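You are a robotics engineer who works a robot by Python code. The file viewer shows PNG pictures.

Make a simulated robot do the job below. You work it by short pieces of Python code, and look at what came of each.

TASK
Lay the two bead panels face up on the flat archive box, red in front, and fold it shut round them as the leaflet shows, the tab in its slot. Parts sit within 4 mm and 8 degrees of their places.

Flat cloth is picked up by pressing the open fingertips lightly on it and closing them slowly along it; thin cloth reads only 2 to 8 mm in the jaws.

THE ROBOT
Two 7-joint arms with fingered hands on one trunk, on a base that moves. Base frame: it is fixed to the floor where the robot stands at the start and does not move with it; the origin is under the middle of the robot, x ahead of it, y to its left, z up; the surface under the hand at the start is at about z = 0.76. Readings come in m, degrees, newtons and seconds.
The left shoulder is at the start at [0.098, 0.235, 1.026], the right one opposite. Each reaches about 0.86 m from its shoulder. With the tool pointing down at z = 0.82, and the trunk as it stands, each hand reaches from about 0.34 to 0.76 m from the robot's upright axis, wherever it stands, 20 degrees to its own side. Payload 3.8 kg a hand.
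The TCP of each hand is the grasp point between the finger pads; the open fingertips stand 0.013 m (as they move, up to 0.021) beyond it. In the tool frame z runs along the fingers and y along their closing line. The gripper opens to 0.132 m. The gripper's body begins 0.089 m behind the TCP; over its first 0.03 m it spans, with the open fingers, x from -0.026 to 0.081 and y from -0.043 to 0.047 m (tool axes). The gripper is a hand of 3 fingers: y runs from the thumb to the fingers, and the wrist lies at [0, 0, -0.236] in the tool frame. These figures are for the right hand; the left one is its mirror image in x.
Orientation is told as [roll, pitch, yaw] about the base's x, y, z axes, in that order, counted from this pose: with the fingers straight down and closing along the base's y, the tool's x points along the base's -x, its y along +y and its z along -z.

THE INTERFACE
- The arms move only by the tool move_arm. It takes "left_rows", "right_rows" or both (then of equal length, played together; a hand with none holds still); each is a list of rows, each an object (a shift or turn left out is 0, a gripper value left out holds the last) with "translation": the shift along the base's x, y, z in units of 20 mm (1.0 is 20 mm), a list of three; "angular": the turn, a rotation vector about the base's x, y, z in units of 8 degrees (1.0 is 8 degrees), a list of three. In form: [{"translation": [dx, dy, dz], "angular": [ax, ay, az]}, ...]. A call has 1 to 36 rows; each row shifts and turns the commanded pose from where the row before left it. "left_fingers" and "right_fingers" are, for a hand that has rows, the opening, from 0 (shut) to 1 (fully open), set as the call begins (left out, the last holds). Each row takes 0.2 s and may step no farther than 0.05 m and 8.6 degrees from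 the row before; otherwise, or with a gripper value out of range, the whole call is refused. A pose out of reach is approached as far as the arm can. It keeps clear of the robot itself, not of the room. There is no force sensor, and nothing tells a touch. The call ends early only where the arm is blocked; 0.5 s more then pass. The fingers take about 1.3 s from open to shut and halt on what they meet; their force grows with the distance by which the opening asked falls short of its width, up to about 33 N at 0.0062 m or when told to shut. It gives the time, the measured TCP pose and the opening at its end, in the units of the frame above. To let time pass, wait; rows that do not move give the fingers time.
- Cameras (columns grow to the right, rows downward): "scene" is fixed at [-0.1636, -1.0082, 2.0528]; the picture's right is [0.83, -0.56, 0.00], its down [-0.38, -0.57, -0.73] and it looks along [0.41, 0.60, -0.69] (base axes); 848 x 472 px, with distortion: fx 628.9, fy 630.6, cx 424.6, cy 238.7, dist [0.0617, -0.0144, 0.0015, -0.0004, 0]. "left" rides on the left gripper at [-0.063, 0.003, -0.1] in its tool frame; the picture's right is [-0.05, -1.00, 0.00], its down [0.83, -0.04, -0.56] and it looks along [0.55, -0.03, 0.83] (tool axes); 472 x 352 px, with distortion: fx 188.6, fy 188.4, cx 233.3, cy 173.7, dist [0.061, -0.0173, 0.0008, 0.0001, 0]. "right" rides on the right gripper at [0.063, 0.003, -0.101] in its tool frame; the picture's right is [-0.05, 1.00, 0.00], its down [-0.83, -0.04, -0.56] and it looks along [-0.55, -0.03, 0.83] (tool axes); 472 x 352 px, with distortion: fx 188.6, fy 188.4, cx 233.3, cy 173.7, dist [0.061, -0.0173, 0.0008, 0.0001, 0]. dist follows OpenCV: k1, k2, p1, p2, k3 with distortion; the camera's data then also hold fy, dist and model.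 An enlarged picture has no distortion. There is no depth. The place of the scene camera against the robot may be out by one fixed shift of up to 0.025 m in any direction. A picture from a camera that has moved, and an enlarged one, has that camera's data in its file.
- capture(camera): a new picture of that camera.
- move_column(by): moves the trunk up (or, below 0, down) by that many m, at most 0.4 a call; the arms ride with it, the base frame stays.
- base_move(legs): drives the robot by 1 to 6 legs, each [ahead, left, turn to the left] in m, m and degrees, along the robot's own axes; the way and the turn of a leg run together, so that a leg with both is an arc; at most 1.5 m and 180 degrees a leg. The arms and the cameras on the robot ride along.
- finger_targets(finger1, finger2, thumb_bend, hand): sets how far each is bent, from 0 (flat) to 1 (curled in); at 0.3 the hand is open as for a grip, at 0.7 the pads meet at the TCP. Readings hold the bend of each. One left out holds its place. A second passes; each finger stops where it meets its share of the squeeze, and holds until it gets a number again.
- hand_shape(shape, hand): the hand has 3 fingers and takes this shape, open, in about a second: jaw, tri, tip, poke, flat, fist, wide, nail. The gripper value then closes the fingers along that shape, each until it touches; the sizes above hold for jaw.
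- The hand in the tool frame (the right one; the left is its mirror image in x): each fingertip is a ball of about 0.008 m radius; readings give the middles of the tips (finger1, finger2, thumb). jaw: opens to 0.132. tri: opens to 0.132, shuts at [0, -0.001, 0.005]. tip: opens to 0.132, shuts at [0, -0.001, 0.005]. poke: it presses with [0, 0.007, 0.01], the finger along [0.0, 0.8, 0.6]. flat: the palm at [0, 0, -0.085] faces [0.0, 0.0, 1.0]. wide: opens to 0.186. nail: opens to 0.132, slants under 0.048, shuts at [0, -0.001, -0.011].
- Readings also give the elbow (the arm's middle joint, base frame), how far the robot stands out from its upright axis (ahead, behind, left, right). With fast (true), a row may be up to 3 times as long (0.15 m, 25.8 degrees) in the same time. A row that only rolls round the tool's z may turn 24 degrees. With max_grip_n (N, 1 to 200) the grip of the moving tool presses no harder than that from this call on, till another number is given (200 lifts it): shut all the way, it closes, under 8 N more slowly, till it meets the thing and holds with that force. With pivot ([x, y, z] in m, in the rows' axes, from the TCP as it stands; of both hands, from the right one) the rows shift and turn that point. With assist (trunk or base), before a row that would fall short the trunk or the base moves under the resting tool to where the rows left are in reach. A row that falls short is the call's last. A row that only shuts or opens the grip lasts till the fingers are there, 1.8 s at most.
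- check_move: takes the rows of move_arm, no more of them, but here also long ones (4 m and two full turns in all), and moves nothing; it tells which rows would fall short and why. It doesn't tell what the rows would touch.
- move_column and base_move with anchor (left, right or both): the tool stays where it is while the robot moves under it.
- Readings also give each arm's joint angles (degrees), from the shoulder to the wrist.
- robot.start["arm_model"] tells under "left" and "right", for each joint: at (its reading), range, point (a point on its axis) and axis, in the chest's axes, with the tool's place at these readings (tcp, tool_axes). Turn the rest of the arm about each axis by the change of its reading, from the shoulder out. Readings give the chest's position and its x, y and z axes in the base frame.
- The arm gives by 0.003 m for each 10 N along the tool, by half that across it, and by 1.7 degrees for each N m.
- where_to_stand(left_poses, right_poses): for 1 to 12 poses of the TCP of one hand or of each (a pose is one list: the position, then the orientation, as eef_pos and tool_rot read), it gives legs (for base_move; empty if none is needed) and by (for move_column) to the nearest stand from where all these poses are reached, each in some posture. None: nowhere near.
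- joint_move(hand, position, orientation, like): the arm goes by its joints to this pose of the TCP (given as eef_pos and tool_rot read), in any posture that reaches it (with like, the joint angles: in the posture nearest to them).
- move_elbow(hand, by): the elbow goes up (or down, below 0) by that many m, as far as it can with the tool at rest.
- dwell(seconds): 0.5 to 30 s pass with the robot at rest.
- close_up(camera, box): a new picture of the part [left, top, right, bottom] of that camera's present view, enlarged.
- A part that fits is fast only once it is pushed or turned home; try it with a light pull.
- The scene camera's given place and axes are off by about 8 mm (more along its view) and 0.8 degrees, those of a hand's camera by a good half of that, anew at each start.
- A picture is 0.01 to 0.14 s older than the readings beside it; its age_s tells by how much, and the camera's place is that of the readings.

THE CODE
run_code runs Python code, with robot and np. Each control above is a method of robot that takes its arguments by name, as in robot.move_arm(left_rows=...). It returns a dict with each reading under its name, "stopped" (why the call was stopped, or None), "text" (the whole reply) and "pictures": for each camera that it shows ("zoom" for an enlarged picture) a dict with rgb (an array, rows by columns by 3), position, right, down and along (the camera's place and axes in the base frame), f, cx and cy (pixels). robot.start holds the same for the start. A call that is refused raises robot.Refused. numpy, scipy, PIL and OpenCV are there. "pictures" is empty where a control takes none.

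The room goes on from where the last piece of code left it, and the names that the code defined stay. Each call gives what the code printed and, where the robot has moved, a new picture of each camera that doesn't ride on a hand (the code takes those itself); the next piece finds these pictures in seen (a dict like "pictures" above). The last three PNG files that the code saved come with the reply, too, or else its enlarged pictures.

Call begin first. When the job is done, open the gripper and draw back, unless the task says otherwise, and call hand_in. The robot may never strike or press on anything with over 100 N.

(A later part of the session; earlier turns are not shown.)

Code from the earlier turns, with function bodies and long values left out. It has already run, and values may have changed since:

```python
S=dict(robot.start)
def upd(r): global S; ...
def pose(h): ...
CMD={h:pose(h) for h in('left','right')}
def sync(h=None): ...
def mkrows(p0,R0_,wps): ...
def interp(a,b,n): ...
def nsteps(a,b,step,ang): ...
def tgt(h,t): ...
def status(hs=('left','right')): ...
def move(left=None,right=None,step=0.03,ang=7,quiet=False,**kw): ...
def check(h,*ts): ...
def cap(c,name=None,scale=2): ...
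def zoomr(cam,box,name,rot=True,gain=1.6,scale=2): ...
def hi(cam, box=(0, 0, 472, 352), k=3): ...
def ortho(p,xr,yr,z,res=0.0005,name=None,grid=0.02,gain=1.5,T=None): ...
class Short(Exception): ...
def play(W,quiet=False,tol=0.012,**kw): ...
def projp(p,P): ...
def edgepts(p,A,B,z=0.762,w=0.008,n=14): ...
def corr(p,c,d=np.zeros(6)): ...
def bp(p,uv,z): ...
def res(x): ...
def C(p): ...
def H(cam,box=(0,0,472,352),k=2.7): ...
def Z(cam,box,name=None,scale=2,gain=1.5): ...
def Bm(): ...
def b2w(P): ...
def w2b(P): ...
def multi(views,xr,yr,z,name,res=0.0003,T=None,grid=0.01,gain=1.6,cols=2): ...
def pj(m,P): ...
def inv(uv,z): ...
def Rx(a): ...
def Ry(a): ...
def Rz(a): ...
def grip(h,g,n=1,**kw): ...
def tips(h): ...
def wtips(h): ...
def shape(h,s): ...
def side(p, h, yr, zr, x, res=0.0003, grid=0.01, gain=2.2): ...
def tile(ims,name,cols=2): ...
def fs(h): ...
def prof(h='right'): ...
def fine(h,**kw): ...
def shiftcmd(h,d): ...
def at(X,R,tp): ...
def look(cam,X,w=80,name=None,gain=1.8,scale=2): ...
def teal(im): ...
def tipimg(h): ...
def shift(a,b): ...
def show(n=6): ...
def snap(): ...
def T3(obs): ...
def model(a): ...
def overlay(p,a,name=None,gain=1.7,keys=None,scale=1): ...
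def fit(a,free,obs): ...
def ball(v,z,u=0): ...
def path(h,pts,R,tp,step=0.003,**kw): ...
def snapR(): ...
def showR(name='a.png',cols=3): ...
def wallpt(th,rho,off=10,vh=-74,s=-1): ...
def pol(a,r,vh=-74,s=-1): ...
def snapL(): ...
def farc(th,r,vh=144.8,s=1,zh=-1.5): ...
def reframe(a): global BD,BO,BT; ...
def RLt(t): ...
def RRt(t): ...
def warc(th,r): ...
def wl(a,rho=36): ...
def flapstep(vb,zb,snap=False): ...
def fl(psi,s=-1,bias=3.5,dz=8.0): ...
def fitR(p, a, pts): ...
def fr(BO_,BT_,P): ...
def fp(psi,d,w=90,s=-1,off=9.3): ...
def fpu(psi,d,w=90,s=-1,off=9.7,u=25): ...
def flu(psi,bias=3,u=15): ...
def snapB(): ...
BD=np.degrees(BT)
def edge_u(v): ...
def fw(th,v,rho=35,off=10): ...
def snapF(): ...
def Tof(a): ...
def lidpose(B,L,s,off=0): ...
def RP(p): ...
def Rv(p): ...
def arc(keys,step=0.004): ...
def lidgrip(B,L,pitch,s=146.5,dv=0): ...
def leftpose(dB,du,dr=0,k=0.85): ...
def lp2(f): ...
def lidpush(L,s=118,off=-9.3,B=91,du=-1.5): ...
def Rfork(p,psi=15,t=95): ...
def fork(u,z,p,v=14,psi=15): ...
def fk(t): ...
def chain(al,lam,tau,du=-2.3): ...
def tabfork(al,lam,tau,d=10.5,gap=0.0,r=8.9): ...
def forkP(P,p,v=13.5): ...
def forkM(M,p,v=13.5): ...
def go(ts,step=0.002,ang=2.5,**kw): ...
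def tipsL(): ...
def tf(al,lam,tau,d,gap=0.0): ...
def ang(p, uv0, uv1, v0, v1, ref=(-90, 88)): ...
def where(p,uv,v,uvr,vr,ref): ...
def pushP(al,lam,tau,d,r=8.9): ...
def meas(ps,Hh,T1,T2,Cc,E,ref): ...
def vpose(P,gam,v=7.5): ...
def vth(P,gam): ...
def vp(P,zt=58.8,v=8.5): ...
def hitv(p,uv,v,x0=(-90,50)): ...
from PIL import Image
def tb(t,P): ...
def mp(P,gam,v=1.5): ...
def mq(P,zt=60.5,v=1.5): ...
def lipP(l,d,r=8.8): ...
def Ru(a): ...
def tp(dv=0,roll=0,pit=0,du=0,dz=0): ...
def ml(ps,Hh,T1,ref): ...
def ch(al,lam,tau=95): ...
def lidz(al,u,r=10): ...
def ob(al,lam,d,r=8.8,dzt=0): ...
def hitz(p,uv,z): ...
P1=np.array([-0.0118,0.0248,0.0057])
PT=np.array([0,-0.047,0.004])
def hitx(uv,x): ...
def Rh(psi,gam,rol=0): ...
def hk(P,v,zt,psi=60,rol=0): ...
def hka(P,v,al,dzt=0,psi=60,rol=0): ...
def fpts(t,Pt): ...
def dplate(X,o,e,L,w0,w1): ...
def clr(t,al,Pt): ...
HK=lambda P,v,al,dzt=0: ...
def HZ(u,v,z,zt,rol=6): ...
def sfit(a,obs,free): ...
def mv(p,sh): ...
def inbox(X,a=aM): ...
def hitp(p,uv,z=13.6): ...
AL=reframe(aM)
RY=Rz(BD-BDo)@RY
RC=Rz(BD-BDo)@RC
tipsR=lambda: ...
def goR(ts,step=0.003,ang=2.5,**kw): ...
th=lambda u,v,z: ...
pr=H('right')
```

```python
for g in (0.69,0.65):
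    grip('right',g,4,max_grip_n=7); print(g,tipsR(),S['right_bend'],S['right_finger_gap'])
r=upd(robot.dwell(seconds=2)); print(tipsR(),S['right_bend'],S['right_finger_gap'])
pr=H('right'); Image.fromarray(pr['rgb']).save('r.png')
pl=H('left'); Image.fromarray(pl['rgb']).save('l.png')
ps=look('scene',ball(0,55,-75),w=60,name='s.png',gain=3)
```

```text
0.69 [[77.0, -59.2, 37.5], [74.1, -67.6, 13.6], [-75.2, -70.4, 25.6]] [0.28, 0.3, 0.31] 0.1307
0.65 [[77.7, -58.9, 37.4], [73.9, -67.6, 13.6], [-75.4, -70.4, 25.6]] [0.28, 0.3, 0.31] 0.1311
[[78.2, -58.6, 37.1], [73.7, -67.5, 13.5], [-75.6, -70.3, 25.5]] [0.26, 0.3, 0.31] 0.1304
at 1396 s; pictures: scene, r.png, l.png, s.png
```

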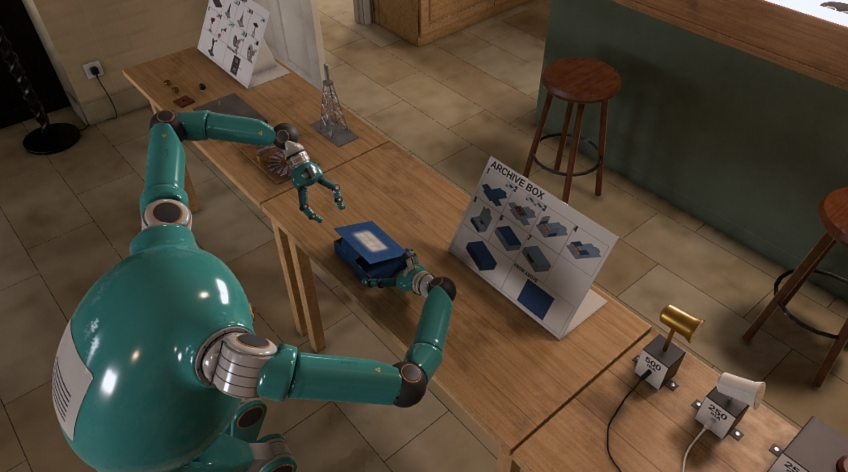

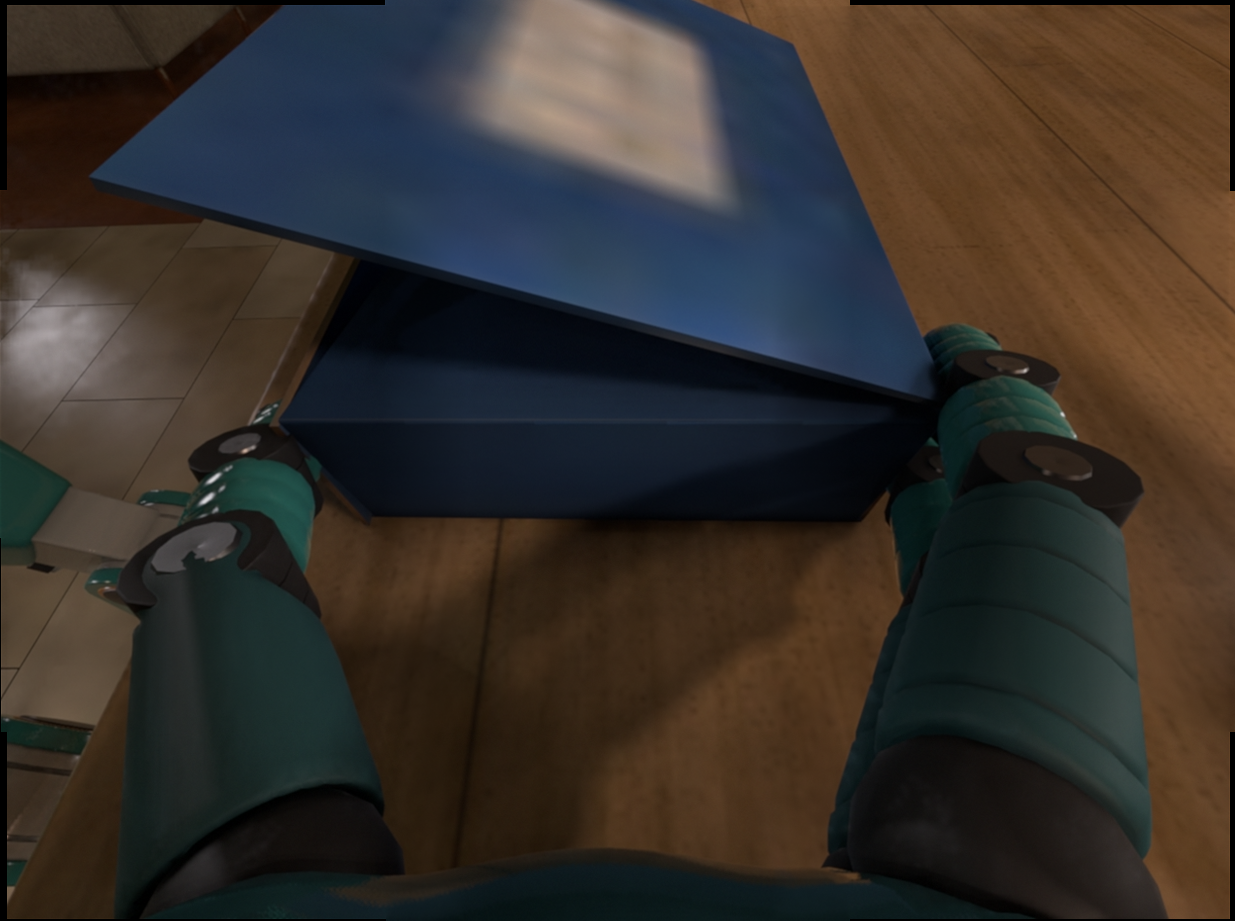

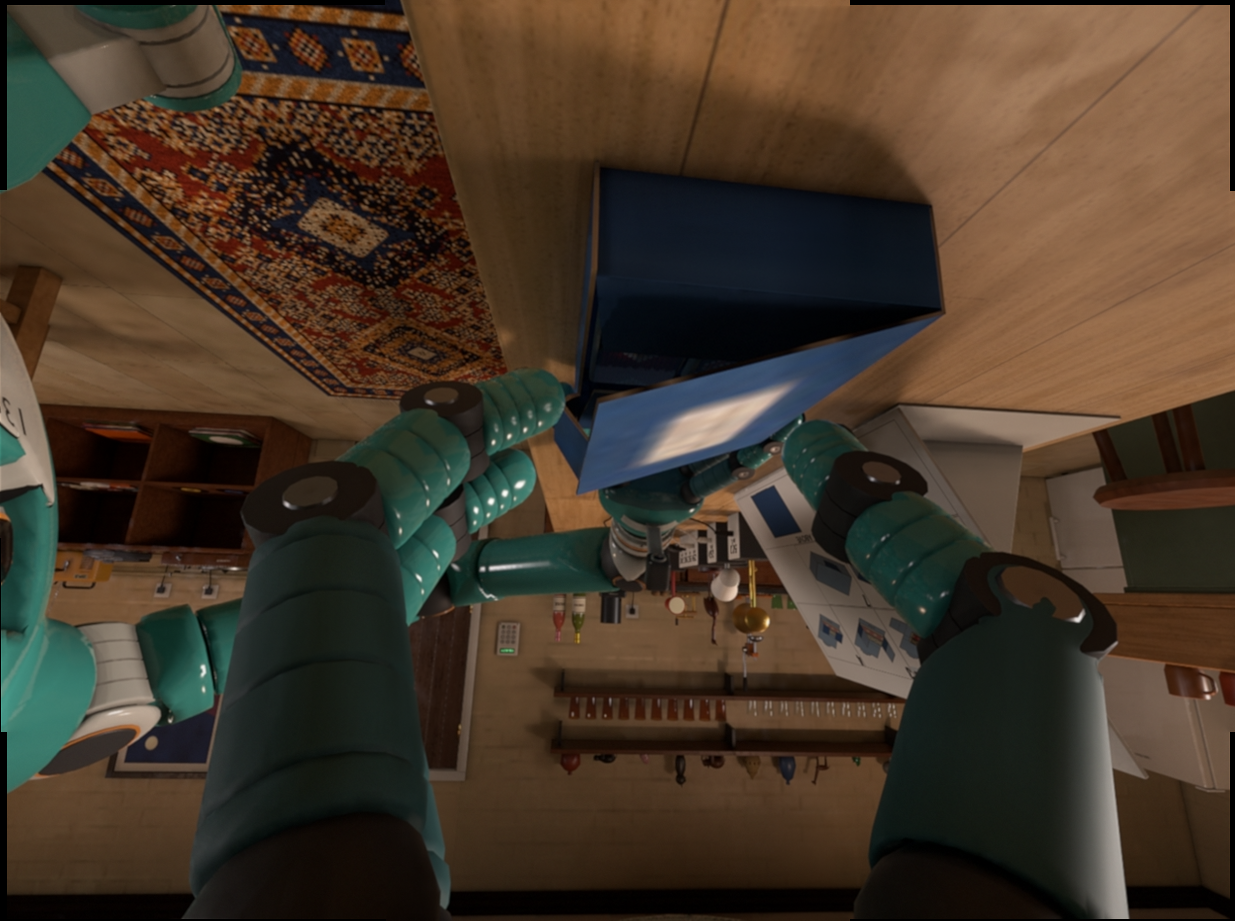

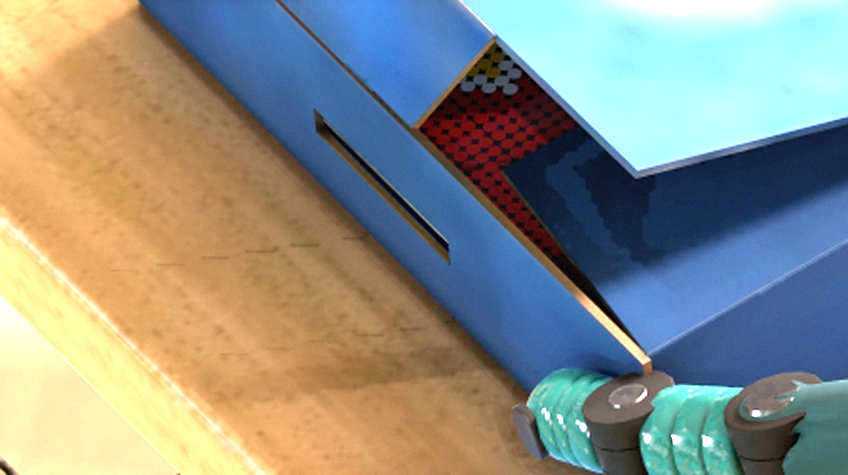

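```python
a0=dict(AL); a0.update(F=91,B=91,lid=72,Rw=88.3,Rf=96)
obsL=[(pl,k,i,uv) for k,i,uv in [('F',0,(598,167)),('F',3,(595,270)),('Lw',1,(930,206)),('B',3,(943,313)),('lid',3,(598,400)),('lid',2,(578,491))]]
obsR=[(pr,k,i,uv) for k,i,uv in [('Rw',0,(368,517)),('Rw',1,(860,520)),('Rw',3,(281,424)),('lid',2,(90,180)),('B',2,(935,402)),('B',3,(793,43))]]
aL=fit(a0,['du','dv','yaw','F','B','lid'],obsL); aR=fit(a0,['du','dv','yaw','Rw','B','lid'],obsR)
ml(ps,(495,40),(416,128),(648,362))
```

```text
{'du': 0.3, 'dv': 5.5, 'yaw': 0.4, 'Rw': 88.3, 'Rf': 96, 'Lw': 90.4, 'Lf': 91.1, 'F': 91.0, 'B': 90.9, 'lid': 70.4, 'lip': 69.1, 'tab': 87.1} res [ 1 -2  0  3  0  2  3  1 -2 -1  0  3]
{'du': 2.8, 'dv': 7.5, 'yaw': -0.3, 'Rw': 85.8, 'Rf': 96, 'Lw': 90.4, 'Lf': 91.1, 'F': 91, 'B': 92.9, 'lid': 68.0, 'lip': 69.1, 'tab': 87.1} res [ 8 -6 -6 -2 -1  0 -2  1  4  4 -4  3]
H [-63.6  90.2] alpha 19.3 lipdir 56.2 len 25.5 lam 75.5 T [-78.1  68.6] E [-65.8  61.8]
at 1396 s; pictures: none, as the robot has not moved
```

```python
BDo=BD; aL.update(du=0.6,dv=5.8,yaw=0.2); AL=reframe(aL); RY=Rz(BD-BDo)@RY; RC=Rz(BD-BDo)@RC
r=upd(robot.finger_targets(finger2=0.6,hand='left')); r=upd(robot.dwell(seconds=1))
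PF=np.array([0,0.025,0.0057]); offF=np.array([1.8,2.0,3.8]); offT=offF.copy()
t=CMD['left']; tO=ob(19,75,21,19,12)
print([(tb(tO,x)+offF).round(0) for x in tips('left')])
go([(t[0]+[0,0,0.04],t[1]),(tO[0]+[0,0.0,0.055],tO[1])],step=0.012,ang=5); print(tipsL())
tO=mq(ch(19,75)['H']+21*ch(19,75)['e']-19*ch(19,75)['n'],100,v=0)
go([tO],step=0.006); print(tipsL())
m=np.array(tipsL()); print((m[0]+m[1])/2-tb(CMD['left'],PF), m[2]-tb(CMD['left'],PT))
pl=H('left'); Image.fromarray(pl['rgb']).save('l.png')
ps=look('scene',ball(0,55,-75),w=60,name='s.png',gain=3)
```

```text
frame [0.4204 0.0943] 4.677361067454899 moved [-1.2491 24.9729] -1.600000000000003
[array([-90.,  14.,  83.]), array([-90., -10.,  82.]), array([-20.,   2.,  98.])]
left [0.3541 0.0926 0.9073] [-10.4  -0.2  95. ] err mm [1.6 4.4 3.1] deg [ 0.2 -0.1  0.3] gap 0.0575 q [136  62 -85 112 -80  85  84]
[[-90.2, 16.0, 137.6], [-89.3, -7.6, 136.4], [-19.6, 4.6, 152.7]]
left [0.3541 0.0904 0.8537] [-12.9  -0.1  95. ] err mm [1.9 3.7 3.6] deg [ 0.1 -0.3  0.3] gap 0.0575 q [131  61 -88 117 -89  80  90]
[[-89.9, 13.8, 82.9], [-89.0, -9.8, 81.8], [-20.0, 2.4, 101.1]]
[2.2715 4.     3.4718] [1.8155 4.4    4.9   ]
at 1404 s; pictures: scene, l.png, s.png
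```

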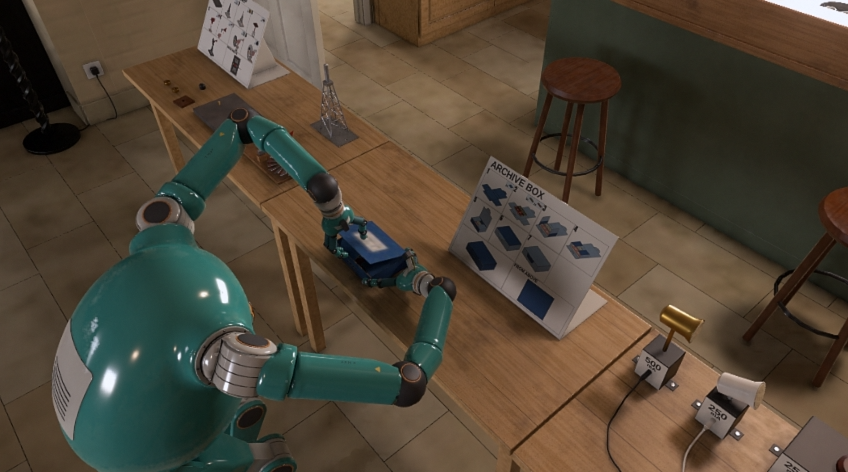

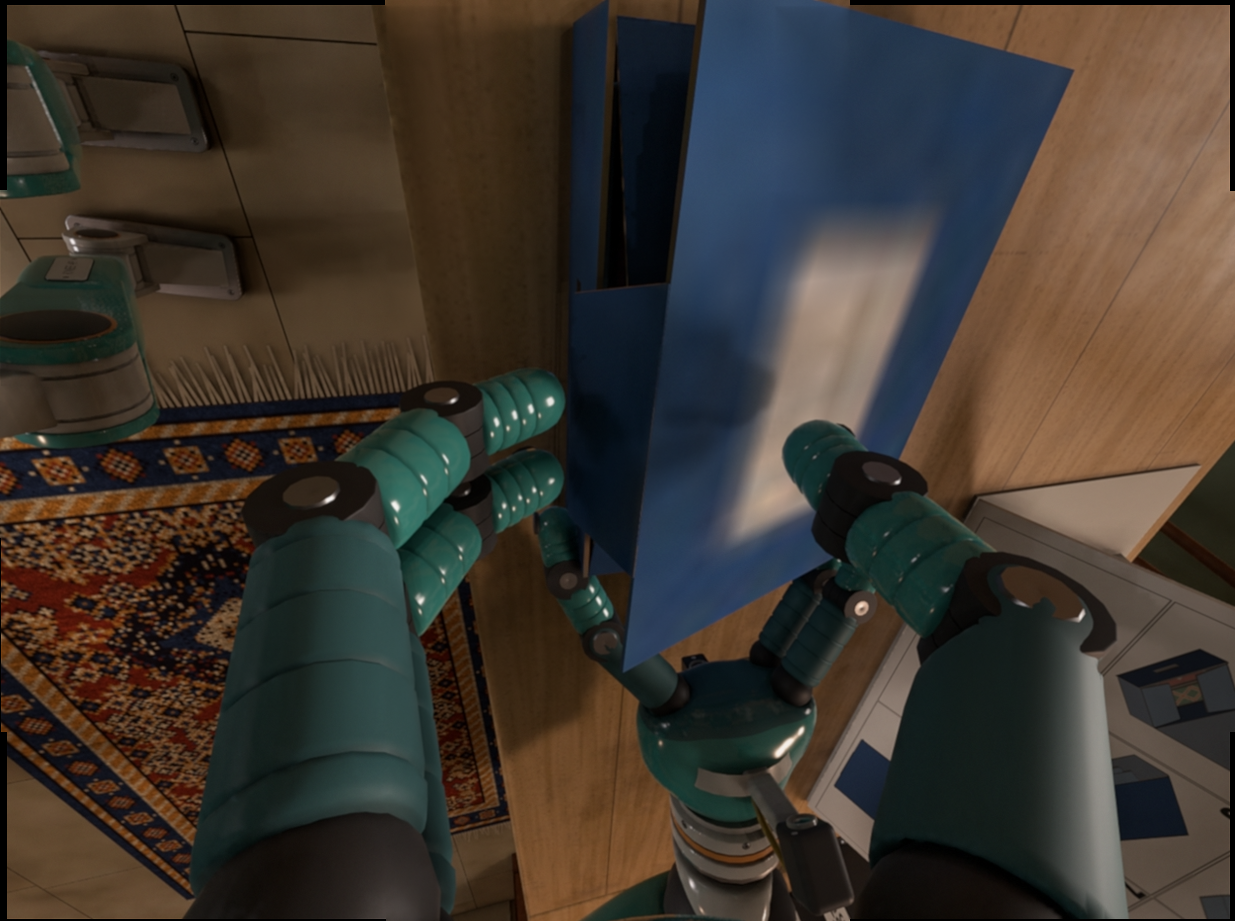

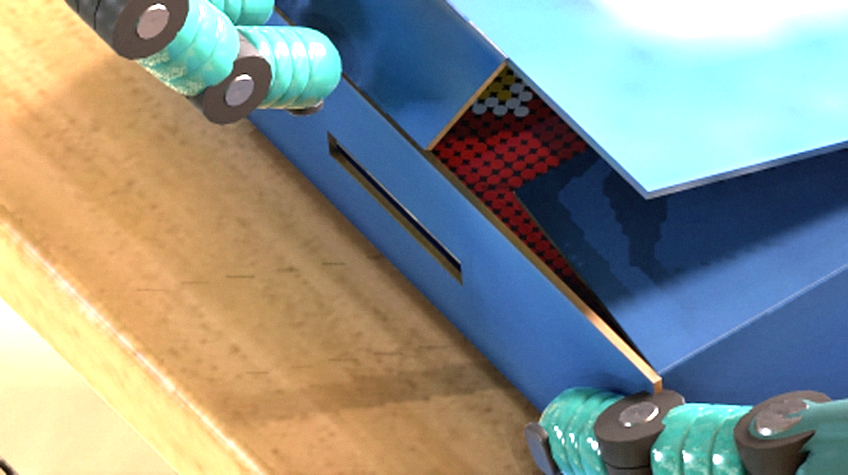

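```python
ml(ps,(506,61),(427,149),(659,383))
for uv,z in [((668,282),90.7),((572,292),68.6),((634,573),90.7),((566,505),68.6),((623,671),90.7),((1073,70),46.8),((572,25),0.5),((579,282),21.8)]: print(uv,hitz(pl,uv,z))
offF=np.array([2.0,4.0,3.5]); offT=np.array([1.8,4.4,4.3])
go([ob(18.5,75,22,14,6),ob(18,75,22,9,2),ob(17.5,85,20.5,dzt=1),ob(17,97,18.5,dzt=1),ob(17,108,17,dzt=1),ob(17,120,16,dzt=1)],step=0.002); print(tipsL())
ps=look('scene',ball(0,55,-75),w=60,name='s.png',gain=3)
```

```text
H [-63.7  91.3] alpha 19.8 lipdir 55.8 len 25.7 lam 75.6 T [-78.3  69.8] E [-66.1  63. ]
(668, 282) [-61.4  40.9]
(572, 292) [-77.   32.7]
(634, 573) [-61.2 -41.3]
(566, 505) [-77.7 -31.9]
(623, 671) [-61.  -88.7]
(1073, 70) [64.4 86. ]
(572, 25) [-66.8  88.9]
(579, 282) [-66.8  22.4]
left [0.3765 0.0923 0.8365] [-5.1  0.1 95.1] err mm [2.2 4.3 4.5] deg [-0.1 -0.1  0.4] gap 0.058 q [128  58 -88 105 -83  80  80]
[[-67.2, 13.0, 69.1], [-67.8, -10.5, 69.4], [3.2, 2.2, 78.1]]
at 1408 s; pictures: scene, s.png
```

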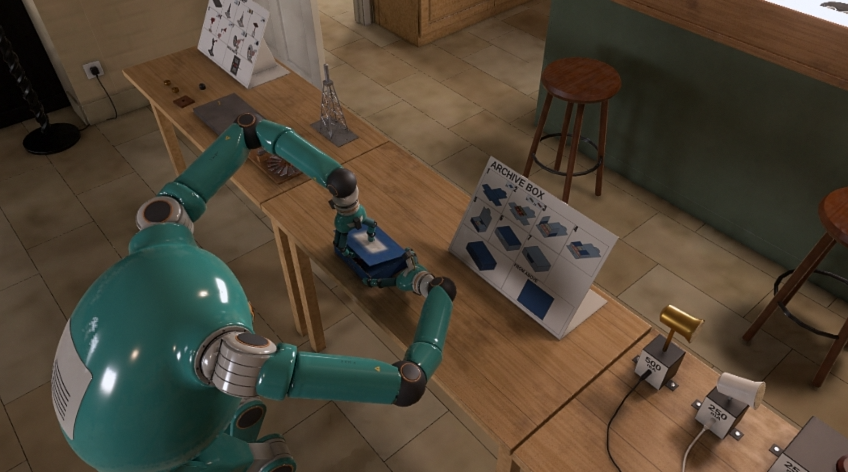

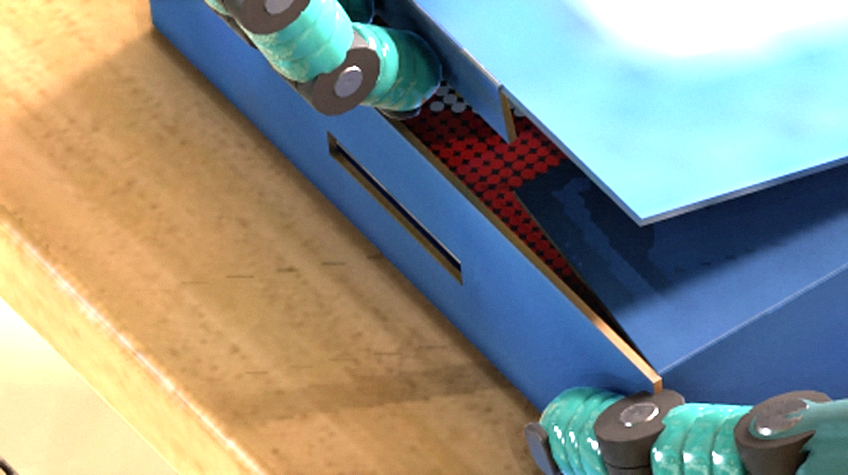

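```python
ml(ps,(501,87),(511,141),(659,383))
r=upd(robot.dwell(seconds=12))
go([ob(17,108,17,dzt=1),ob(17,95,18.5,dzt=1),ob(18,90,18.5,r=16,dzt=6),ob(19,90,14,r=24,dzt=14)],step=0.002); print(tipsL())
r=upd(robot.dwell(seconds=1))
ps0=look('scene',ball(0,55,-75),w=60,name='s0.png',gain=3)
DV=0; DU=1.0; OFH=np.array([2.6,4.0,3.8])
t=CMD['left']; go([(t[0]+Rz(BD)@np.array([-0.008,0.01,0.010]),t[1]),HK((-88,80),58,19,16)],step=0.006,ang=3.5); print(tipsL())
r=upd(robot.finger_targets(finger2=0.56,hand='left')); r=upd(robot.dwell(seconds=1)); print(tipsL(), r['left_fingertips'])
print('off',np.array(tipsL()[0])-tb(CMD['left'],P1),np.array(tipsL()[2])-tb(CMD['left'],PT))
ps=look('scene',ball(10,60,-70),w=80,name='s.png',gain=2.5)
```

```text
H [-65.3  85.3] alpha 17.1 lipdir 103.2 len 25.9 lam 120.3 T [-59.4  60. ] E [-46.1  64.4]
left [0.3526 0.0907 0.8563] [-10.2   0.1  95. ] err mm [-0.2  4.5  5.5] deg [-0.1 -0.1  0.3] gap 0.0575 q [130  60 -88 114 -86  80  87]
[[-90.9, 13.5, 86.3], [-90.4, -9.5, 86.7], [-21.0, 1.9, 100.3]]
left [0.3265 0.1215 0.8555] [-33.  -10.5  40.8] err mm [0.8 4.  3.3] deg [-0.   0.1  0.4] gap 0.0575 q [ 123   84  -89  142 -115   57   44]
[[-89.7, 57.5, 79.8], [-107.9, 44.0, 76.1], [-70.3, -1.4, 116.9]]
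[[-89.4, 57.5, 79.9], [-111.1, 49.1, 72.2], [-70.0, -1.4, 117.0]] [[-0.0117, 0.0243, 0.0056], [0.0118, 0.0313, 0.0052], [0.0003, -0.0469, 0.0042]]
off [1.2 3.5 3.7] [1.5318 3.8345 3.0503]
at 1431 s; pictures: scene, s0.png, s.png
```

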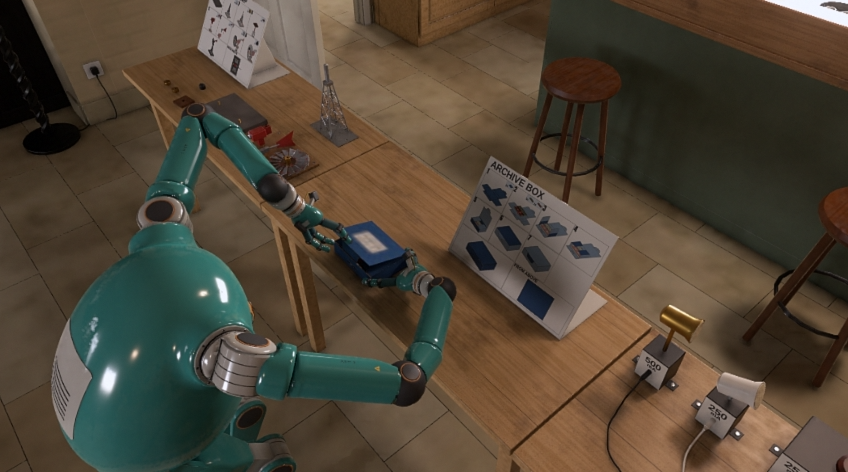

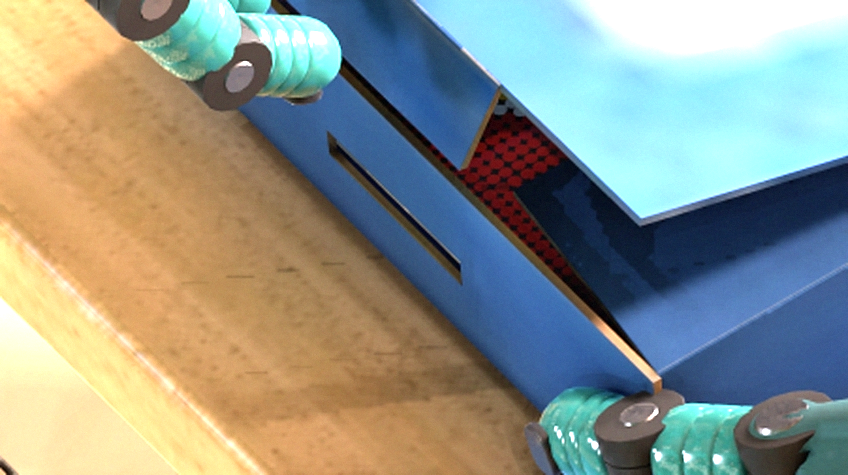

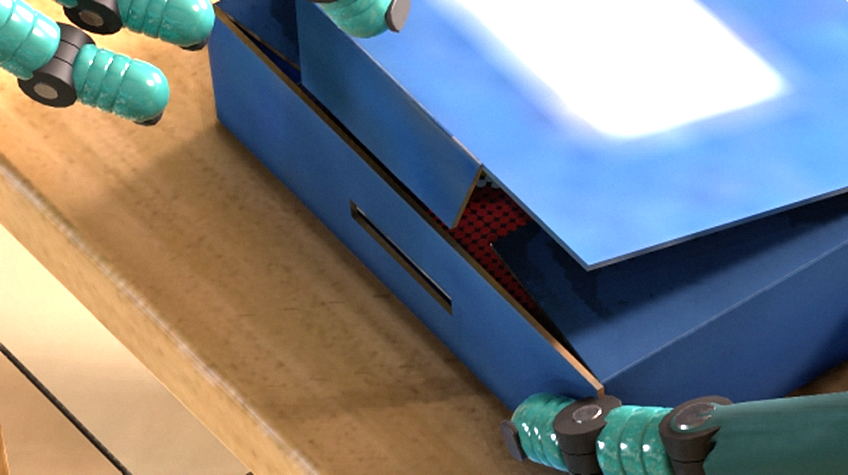

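```python
ml(ps0,(501,87),(463,167),(659,383))
OFH=np.array([2.2,4.0,3.7])
HK=lambda P,v,al,dzt=0,rol=10: hka(P,v,al,dzt,55,rol)
go([HK((-72,63),58,17.3,9),HK((-61,61),54,17.3,6),HK((-58,60.5),48,17.3,4),HK((-58,60.5),40.8,17.3,2)],step=0.0025); print(tipsL())
psE=look('scene',ball(15,58,-70),w=70,name='s0.png',gain=2.8)
go([HK((-62,60),40.8,17.2),HK((-69.5,58.5),40.8,16.2)],step=0.002); print(tipsL(),S['left_bend'])
ps=look('scene',ball(15,45,-72),w=70,name='s.png',gain=2.8)
pl=H('left'); Image.fromarray(pl['rgb']).save('l.png')
```

```text
H [-65.3  85.3] alpha 17.1 lipdir 78.1 len 25.7 lam 95.2 T [-70.7  59.9] E [-56.8  58.2]
left [0.3619 0.1057 0.834 ] [-23.3  -8.3  40.4] err mm [1.8 4.3 3.9] deg [-0.2 -0.3  0.3] gap 0.0575 q [ 126   73  -91  127 -103   62   36]
[[-58.0, 40.5, 60.9], [-80.4, 32.5, 55.1], [-33.2, -21.6, 88.3]]
left [0.3499 0.1051 0.8335] [-24.5  -8.   40.5] err mm [1.5 4.4 5. ] deg [-0.3 -0.   0.4] gap 0.0574 q [ 125   74  -90  130 -105   61   39]
[[-69.8, 41.2, 59.1], [-92.3, 32.5, 54.1], [-45.4, -20.9, 88.7]] [0.6, 0.56, 0.47]
at 1438 s; pictures: scene, s0.png, s.png, l.png
```

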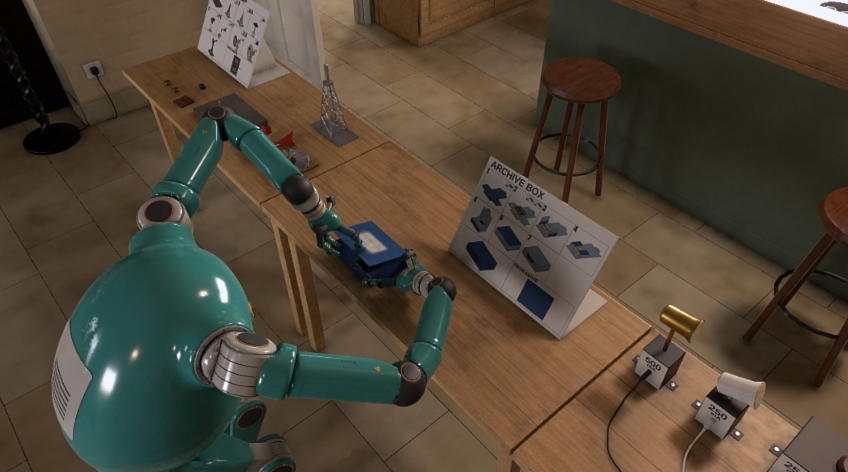

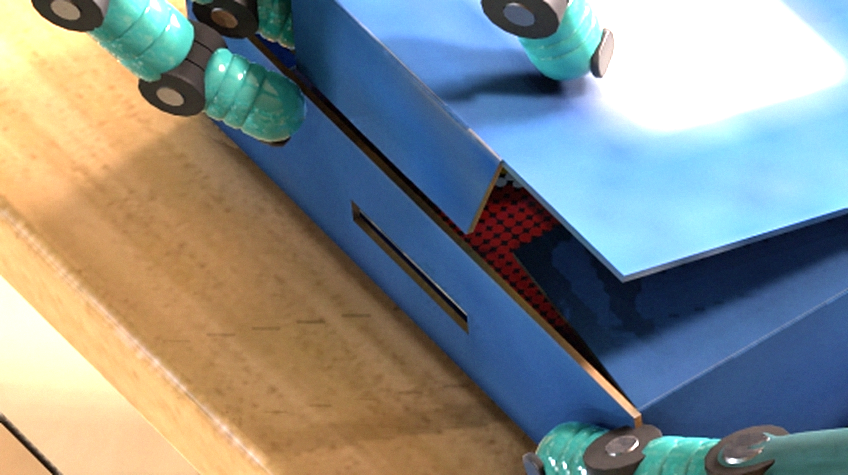

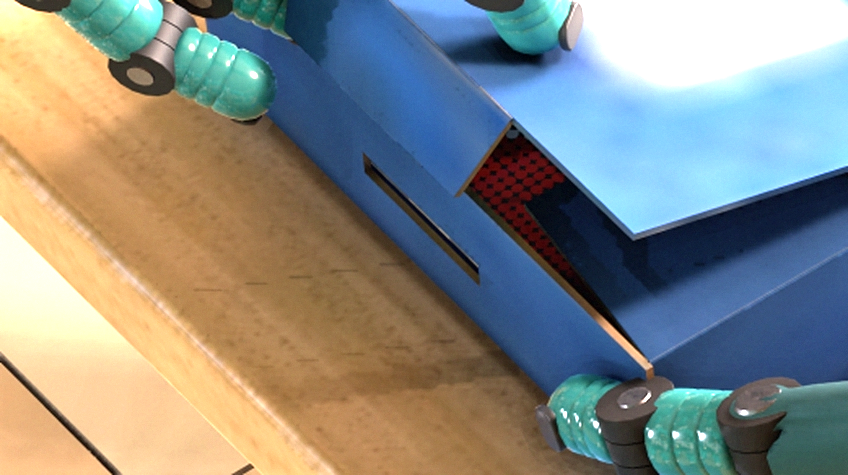

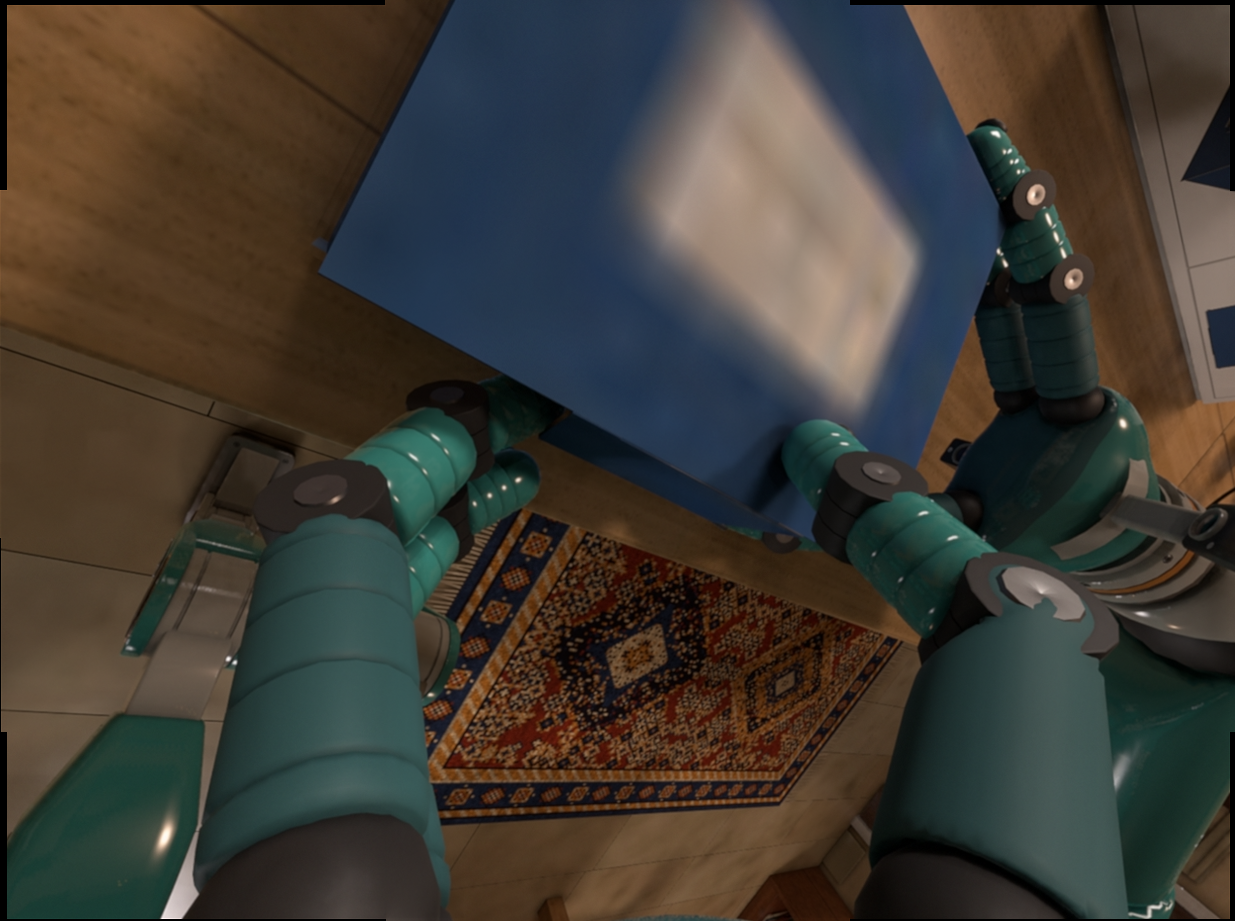

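```python
def ml(ps,Hh,T1,ref,tau=88):
    REF=(ref,-90.4,(-66,44.4)); h=where(ps,Hh,-41.5,*REF); l=ang(ps,Hh,T1,-41.5,-33.5,ref=tuple(h))
    al=np.degrees(np.arcsin((h[1]-46)/133.5)); lam=l[0]-180+al
    t=h+26*np.array([np.cos(np.radians(l[0])),np.sin(np.radians(l[0]))]); e=t+14*np.array([np.cos(np.radians(l[0]+tau)),np.sin(np.radians(l[0]+tau))])
    print('H',h,'alpha %.1f lipdir %.1f len %.1f lam %.1f'%(al,l[0]-180,l[1],lam),'T',t.round(1),'E',e.round(1))
ml(ps,(512,120),(457,195),(650,368))
```

```text
H [-65.8  83.1] alpha 16.1 lipdir 64.5 len 25.7 lam 80.6 T [-77.   59.6] E [-64.6  53.2]
at 1438 s; pictures: none, as the robot has not moved
```

```python
OFH=np.array([1.9,4.4,4.2])
go([HK((-74,56.5),41.0,15.2),HK((-75.3,52.5),41.0,13.3)],step=0.002); print(tipsL(),S['left_bend'])
ps=look('scene',ball(15,45,-72),w=70,name='s.png',gain=2.8)
```

```text
left [0.3458 0.1031 0.8272] [-25.6  -8.1  40.3] err mm [3.2 2.9 4.7] deg [-0.1  0.   0.2] gap 0.0586 q [ 124   75  -90  132 -108   60   40]
[[-75.1, 40.4, 53.5], [-96.2, 30.7, 47.3], [-50.1, -22.5, 83.3]] [0.59, 0.56, 0.47]
at 1440 s; pictures: scene, s.png
```

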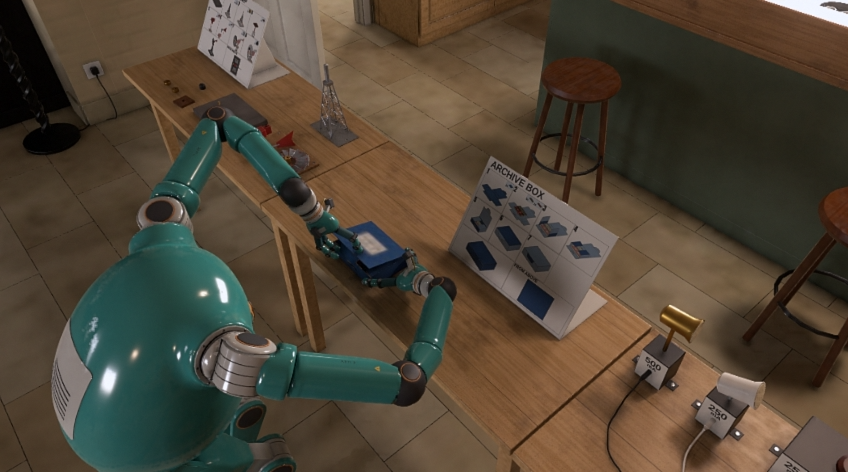

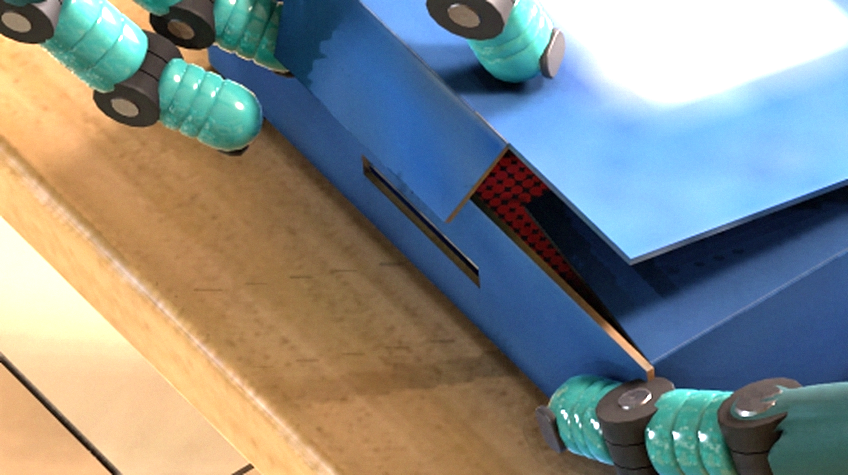

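```python
ml(ps,(508,145),(446,222),(650,370))
```

```text
H [-67.4  76.8] alpha 13.3 lipdir 60.3 len 26.2 lam 73.6 T [-80.3  54.2] E [-68.4  46.9]
at 1440 s; pictures: none, as the robot has not moved
```

```python
go([HK((-77,52),41.2,13.1),HK((-77,47),41.2,11),HK((-76.5,42.5),41.2,9)],step=0.002); print(tipsL(),S['left_bend'])
ps=look('scene',ball(15,45,-72),w=70,name='s.png',gain=2.8)
```

```text
left [0.344  0.1051 0.817 ] [-26.7  -8.2  40.2] err mm [2.8 4.6 4.1] deg [-0.1 -0.1  0.1] gap 0.0576 q [ 122   75  -91  133 -111   59   42]
[[-75.0, 41.4, 41.9], [-97.5, 32.6, 36.6], [-52.1, -20.2, 73.9]] [0.6, 0.56, 0.48]
at 1442 s; pictures: scene, s.png
```

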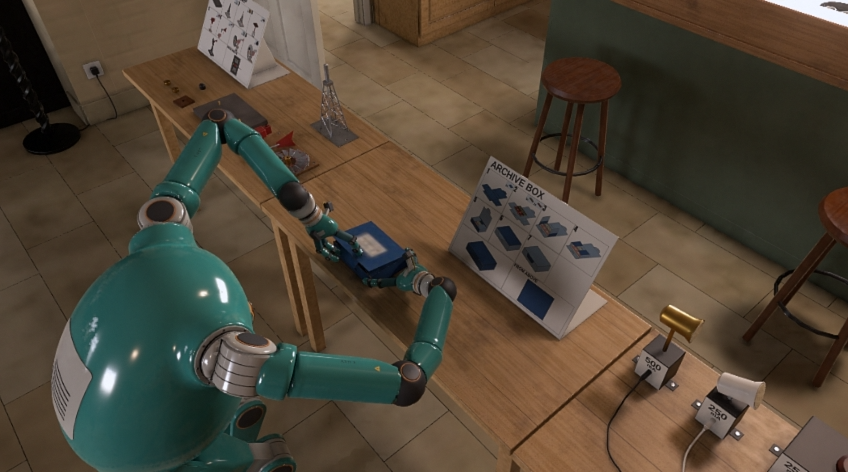

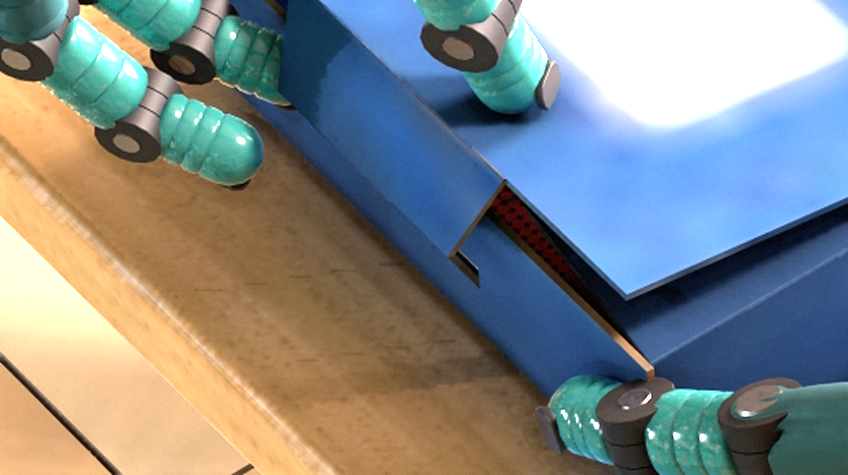

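```python
ml(ps,(504,181),(450,257),(650,370))
pl=H('left'); Image.fromarray(pl['rgb']).save('l.png')
```

```text
H [-69.3  66.5] alpha 8.8 lipdir 65.4 len 26.3 lam 74.2 T [-80.1  42.9] E [-67.6  36.6]
at 1442 s; pictures: l.png
```

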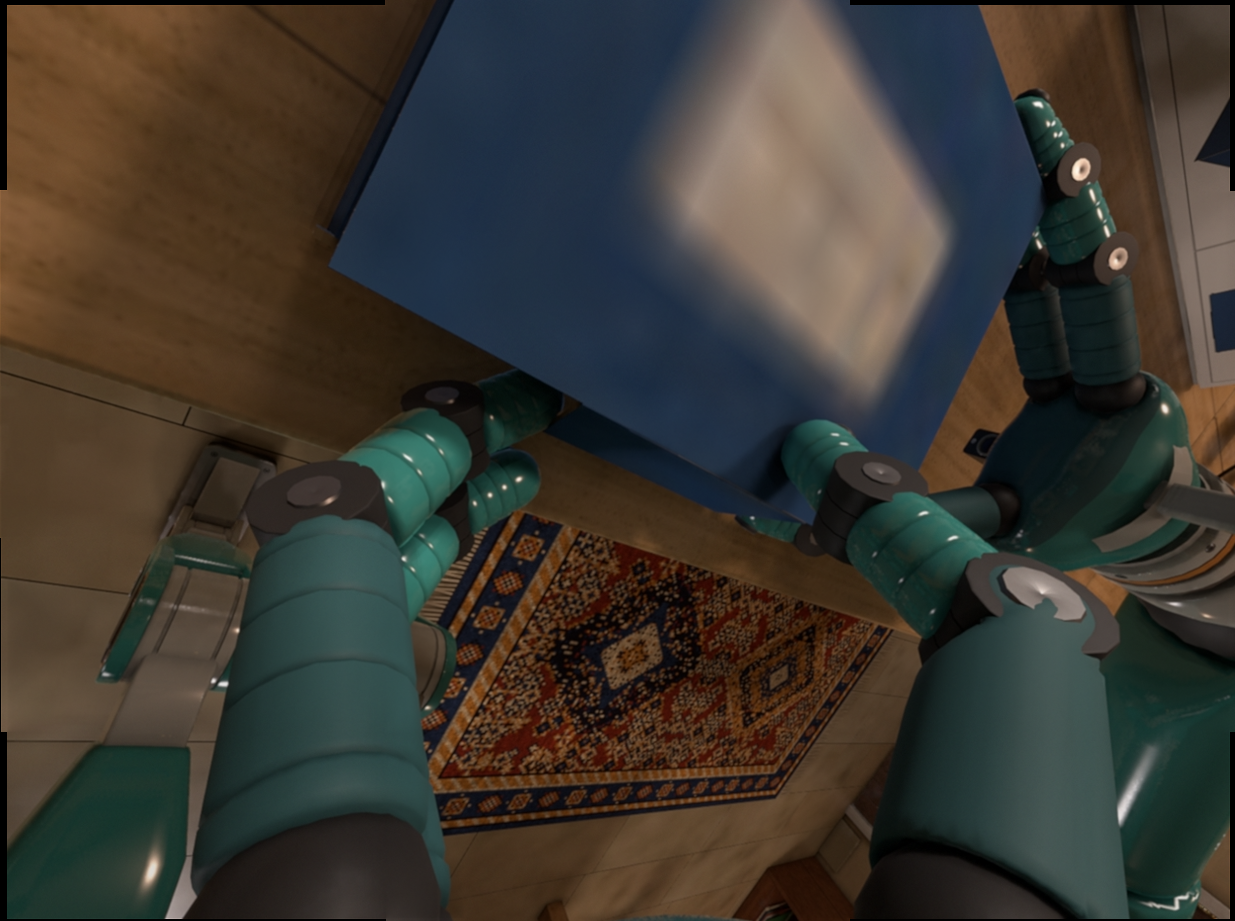

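```python
go([HK((-78,42),41.0,8.8),HK((-78,36),41.0,6.3,rol=8),HK((-77.8,30.5),41.0,4,rol=7)],step=0.002); print(tipsL(),S['left_bend'])
ps=look('scene',ball(15,45,-72),w=70,name='s.png',gain=2.8)
pl=H('left'); Image.fromarray(pl['rgb']).save('l.png')
```

```text
left [0.342  0.1047 0.805 ] [-27.7  -5.9  40.2] err mm [1.9 3.9 3.3] deg [-0.1 -0.3  0.3] gap 0.0584 q [ 122   76  -93  133 -111   55   41]
[[-78.2, 40.6, 29.6], [-99.9, 31.7, 24.5], [-53.2, -20.6, 63.1]] [0.6, 0.56, 0.47]
at 1443 s; pictures: scene, s.png, l.png
```

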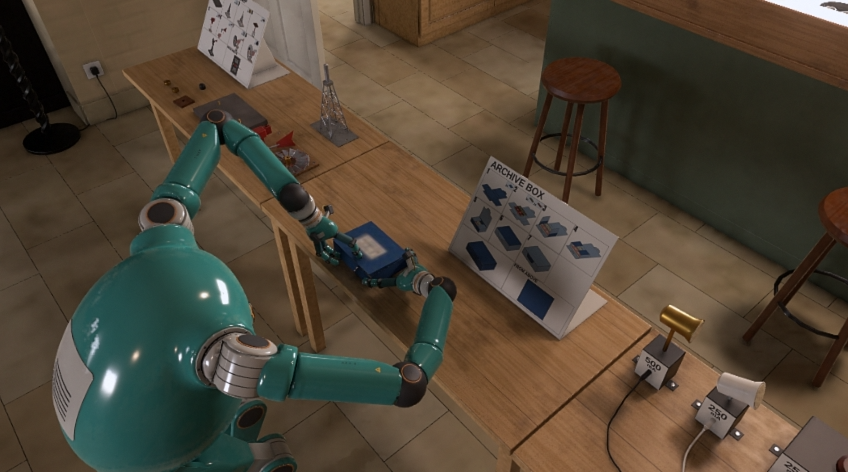

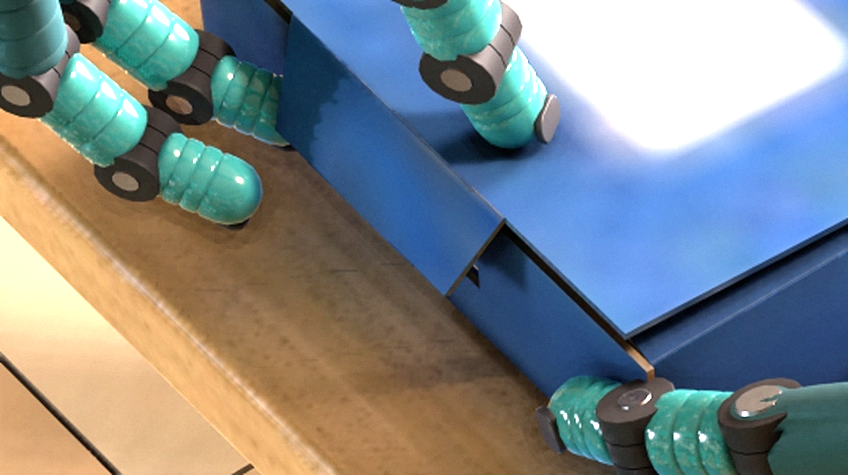

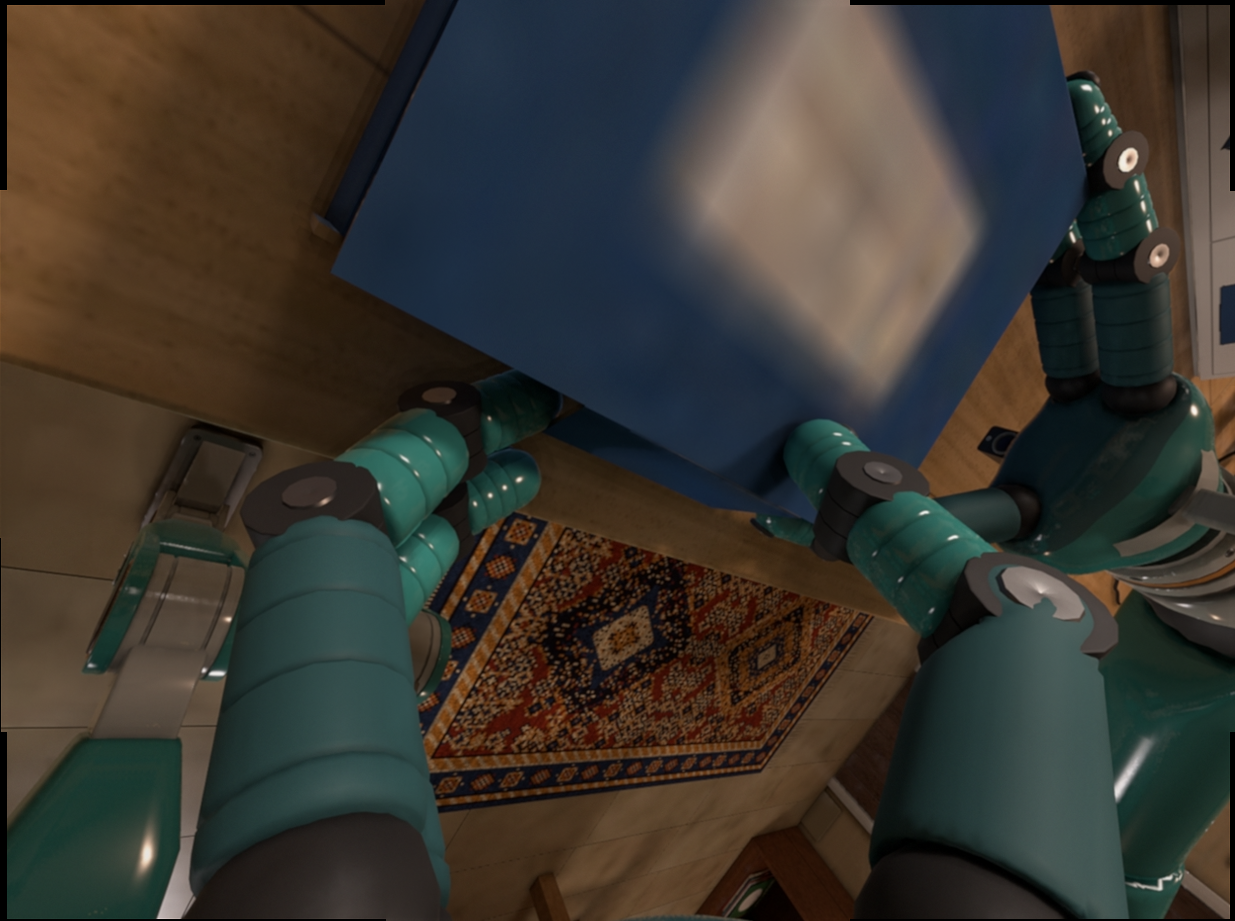

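```python
ml(ps,(503,220),(446,295),(650,370))
```

```text
H [-70.5  54.8] alpha 3.8 lipdir 63.1 len 26.1 lam 66.9 T [-82.3  31.6] E [-70.   24.8]
at 1443 s; pictures: none, as the robot has not moved
```

```python
go([HK((-76.3,25),41.3,1.6,rol=6),HK((-75.5,24.7),42.5,1.4,rol=6)],step=0.0015); print(tipsL(),S['left_bend'])
ps0=look('scene',ball(15,45,-72),w=70,name='s0.png',gain=2.8)
go([HK((-76,24.7),47,1.4,rol=6),HK((-79,24.7),54,1.4,rol=6)],step=0.0015); print(tipsL(),S['left_bend'])
r=upd(robot.dwell(seconds=1.5))
ps=look('scene',ball(15,45,-72),w=70,name='s.png',gain=2.8)
pl=H('left'); Image.fromarray(pl['rgb']).save('l.png')
```

```text
left [0.3453 0.1066 0.799 ] [-27.7  -4.8  40. ] err mm [2.9 4.  2.8] deg [-0.2  0.   0.2] gap 0.0576 q [ 121   77  -93  132 -110   53   40]
[[-74.4, 41.9, 24.9], [-96.8, 33.2, 18.7], [-49.4, -17.5, 56.8]] [0.6, 0.56, 0.47]
left [0.3411 0.117  0.8006] [-27.6  -4.8  40. ] err mm [3.1 3.2 4.4] deg [-0.   0.1  0.2] gap 0.0579 q [ 121   79  -93  133 -110   53   39]
[[-77.8, 52.9, 25.3], [-100.1, 43.9, 20.4], [-52.3, -8.8, 58.4]] [0.6, 0.56, 0.47]
at 1448 s; pictures: scene, s0.png, s.png, l.png
```

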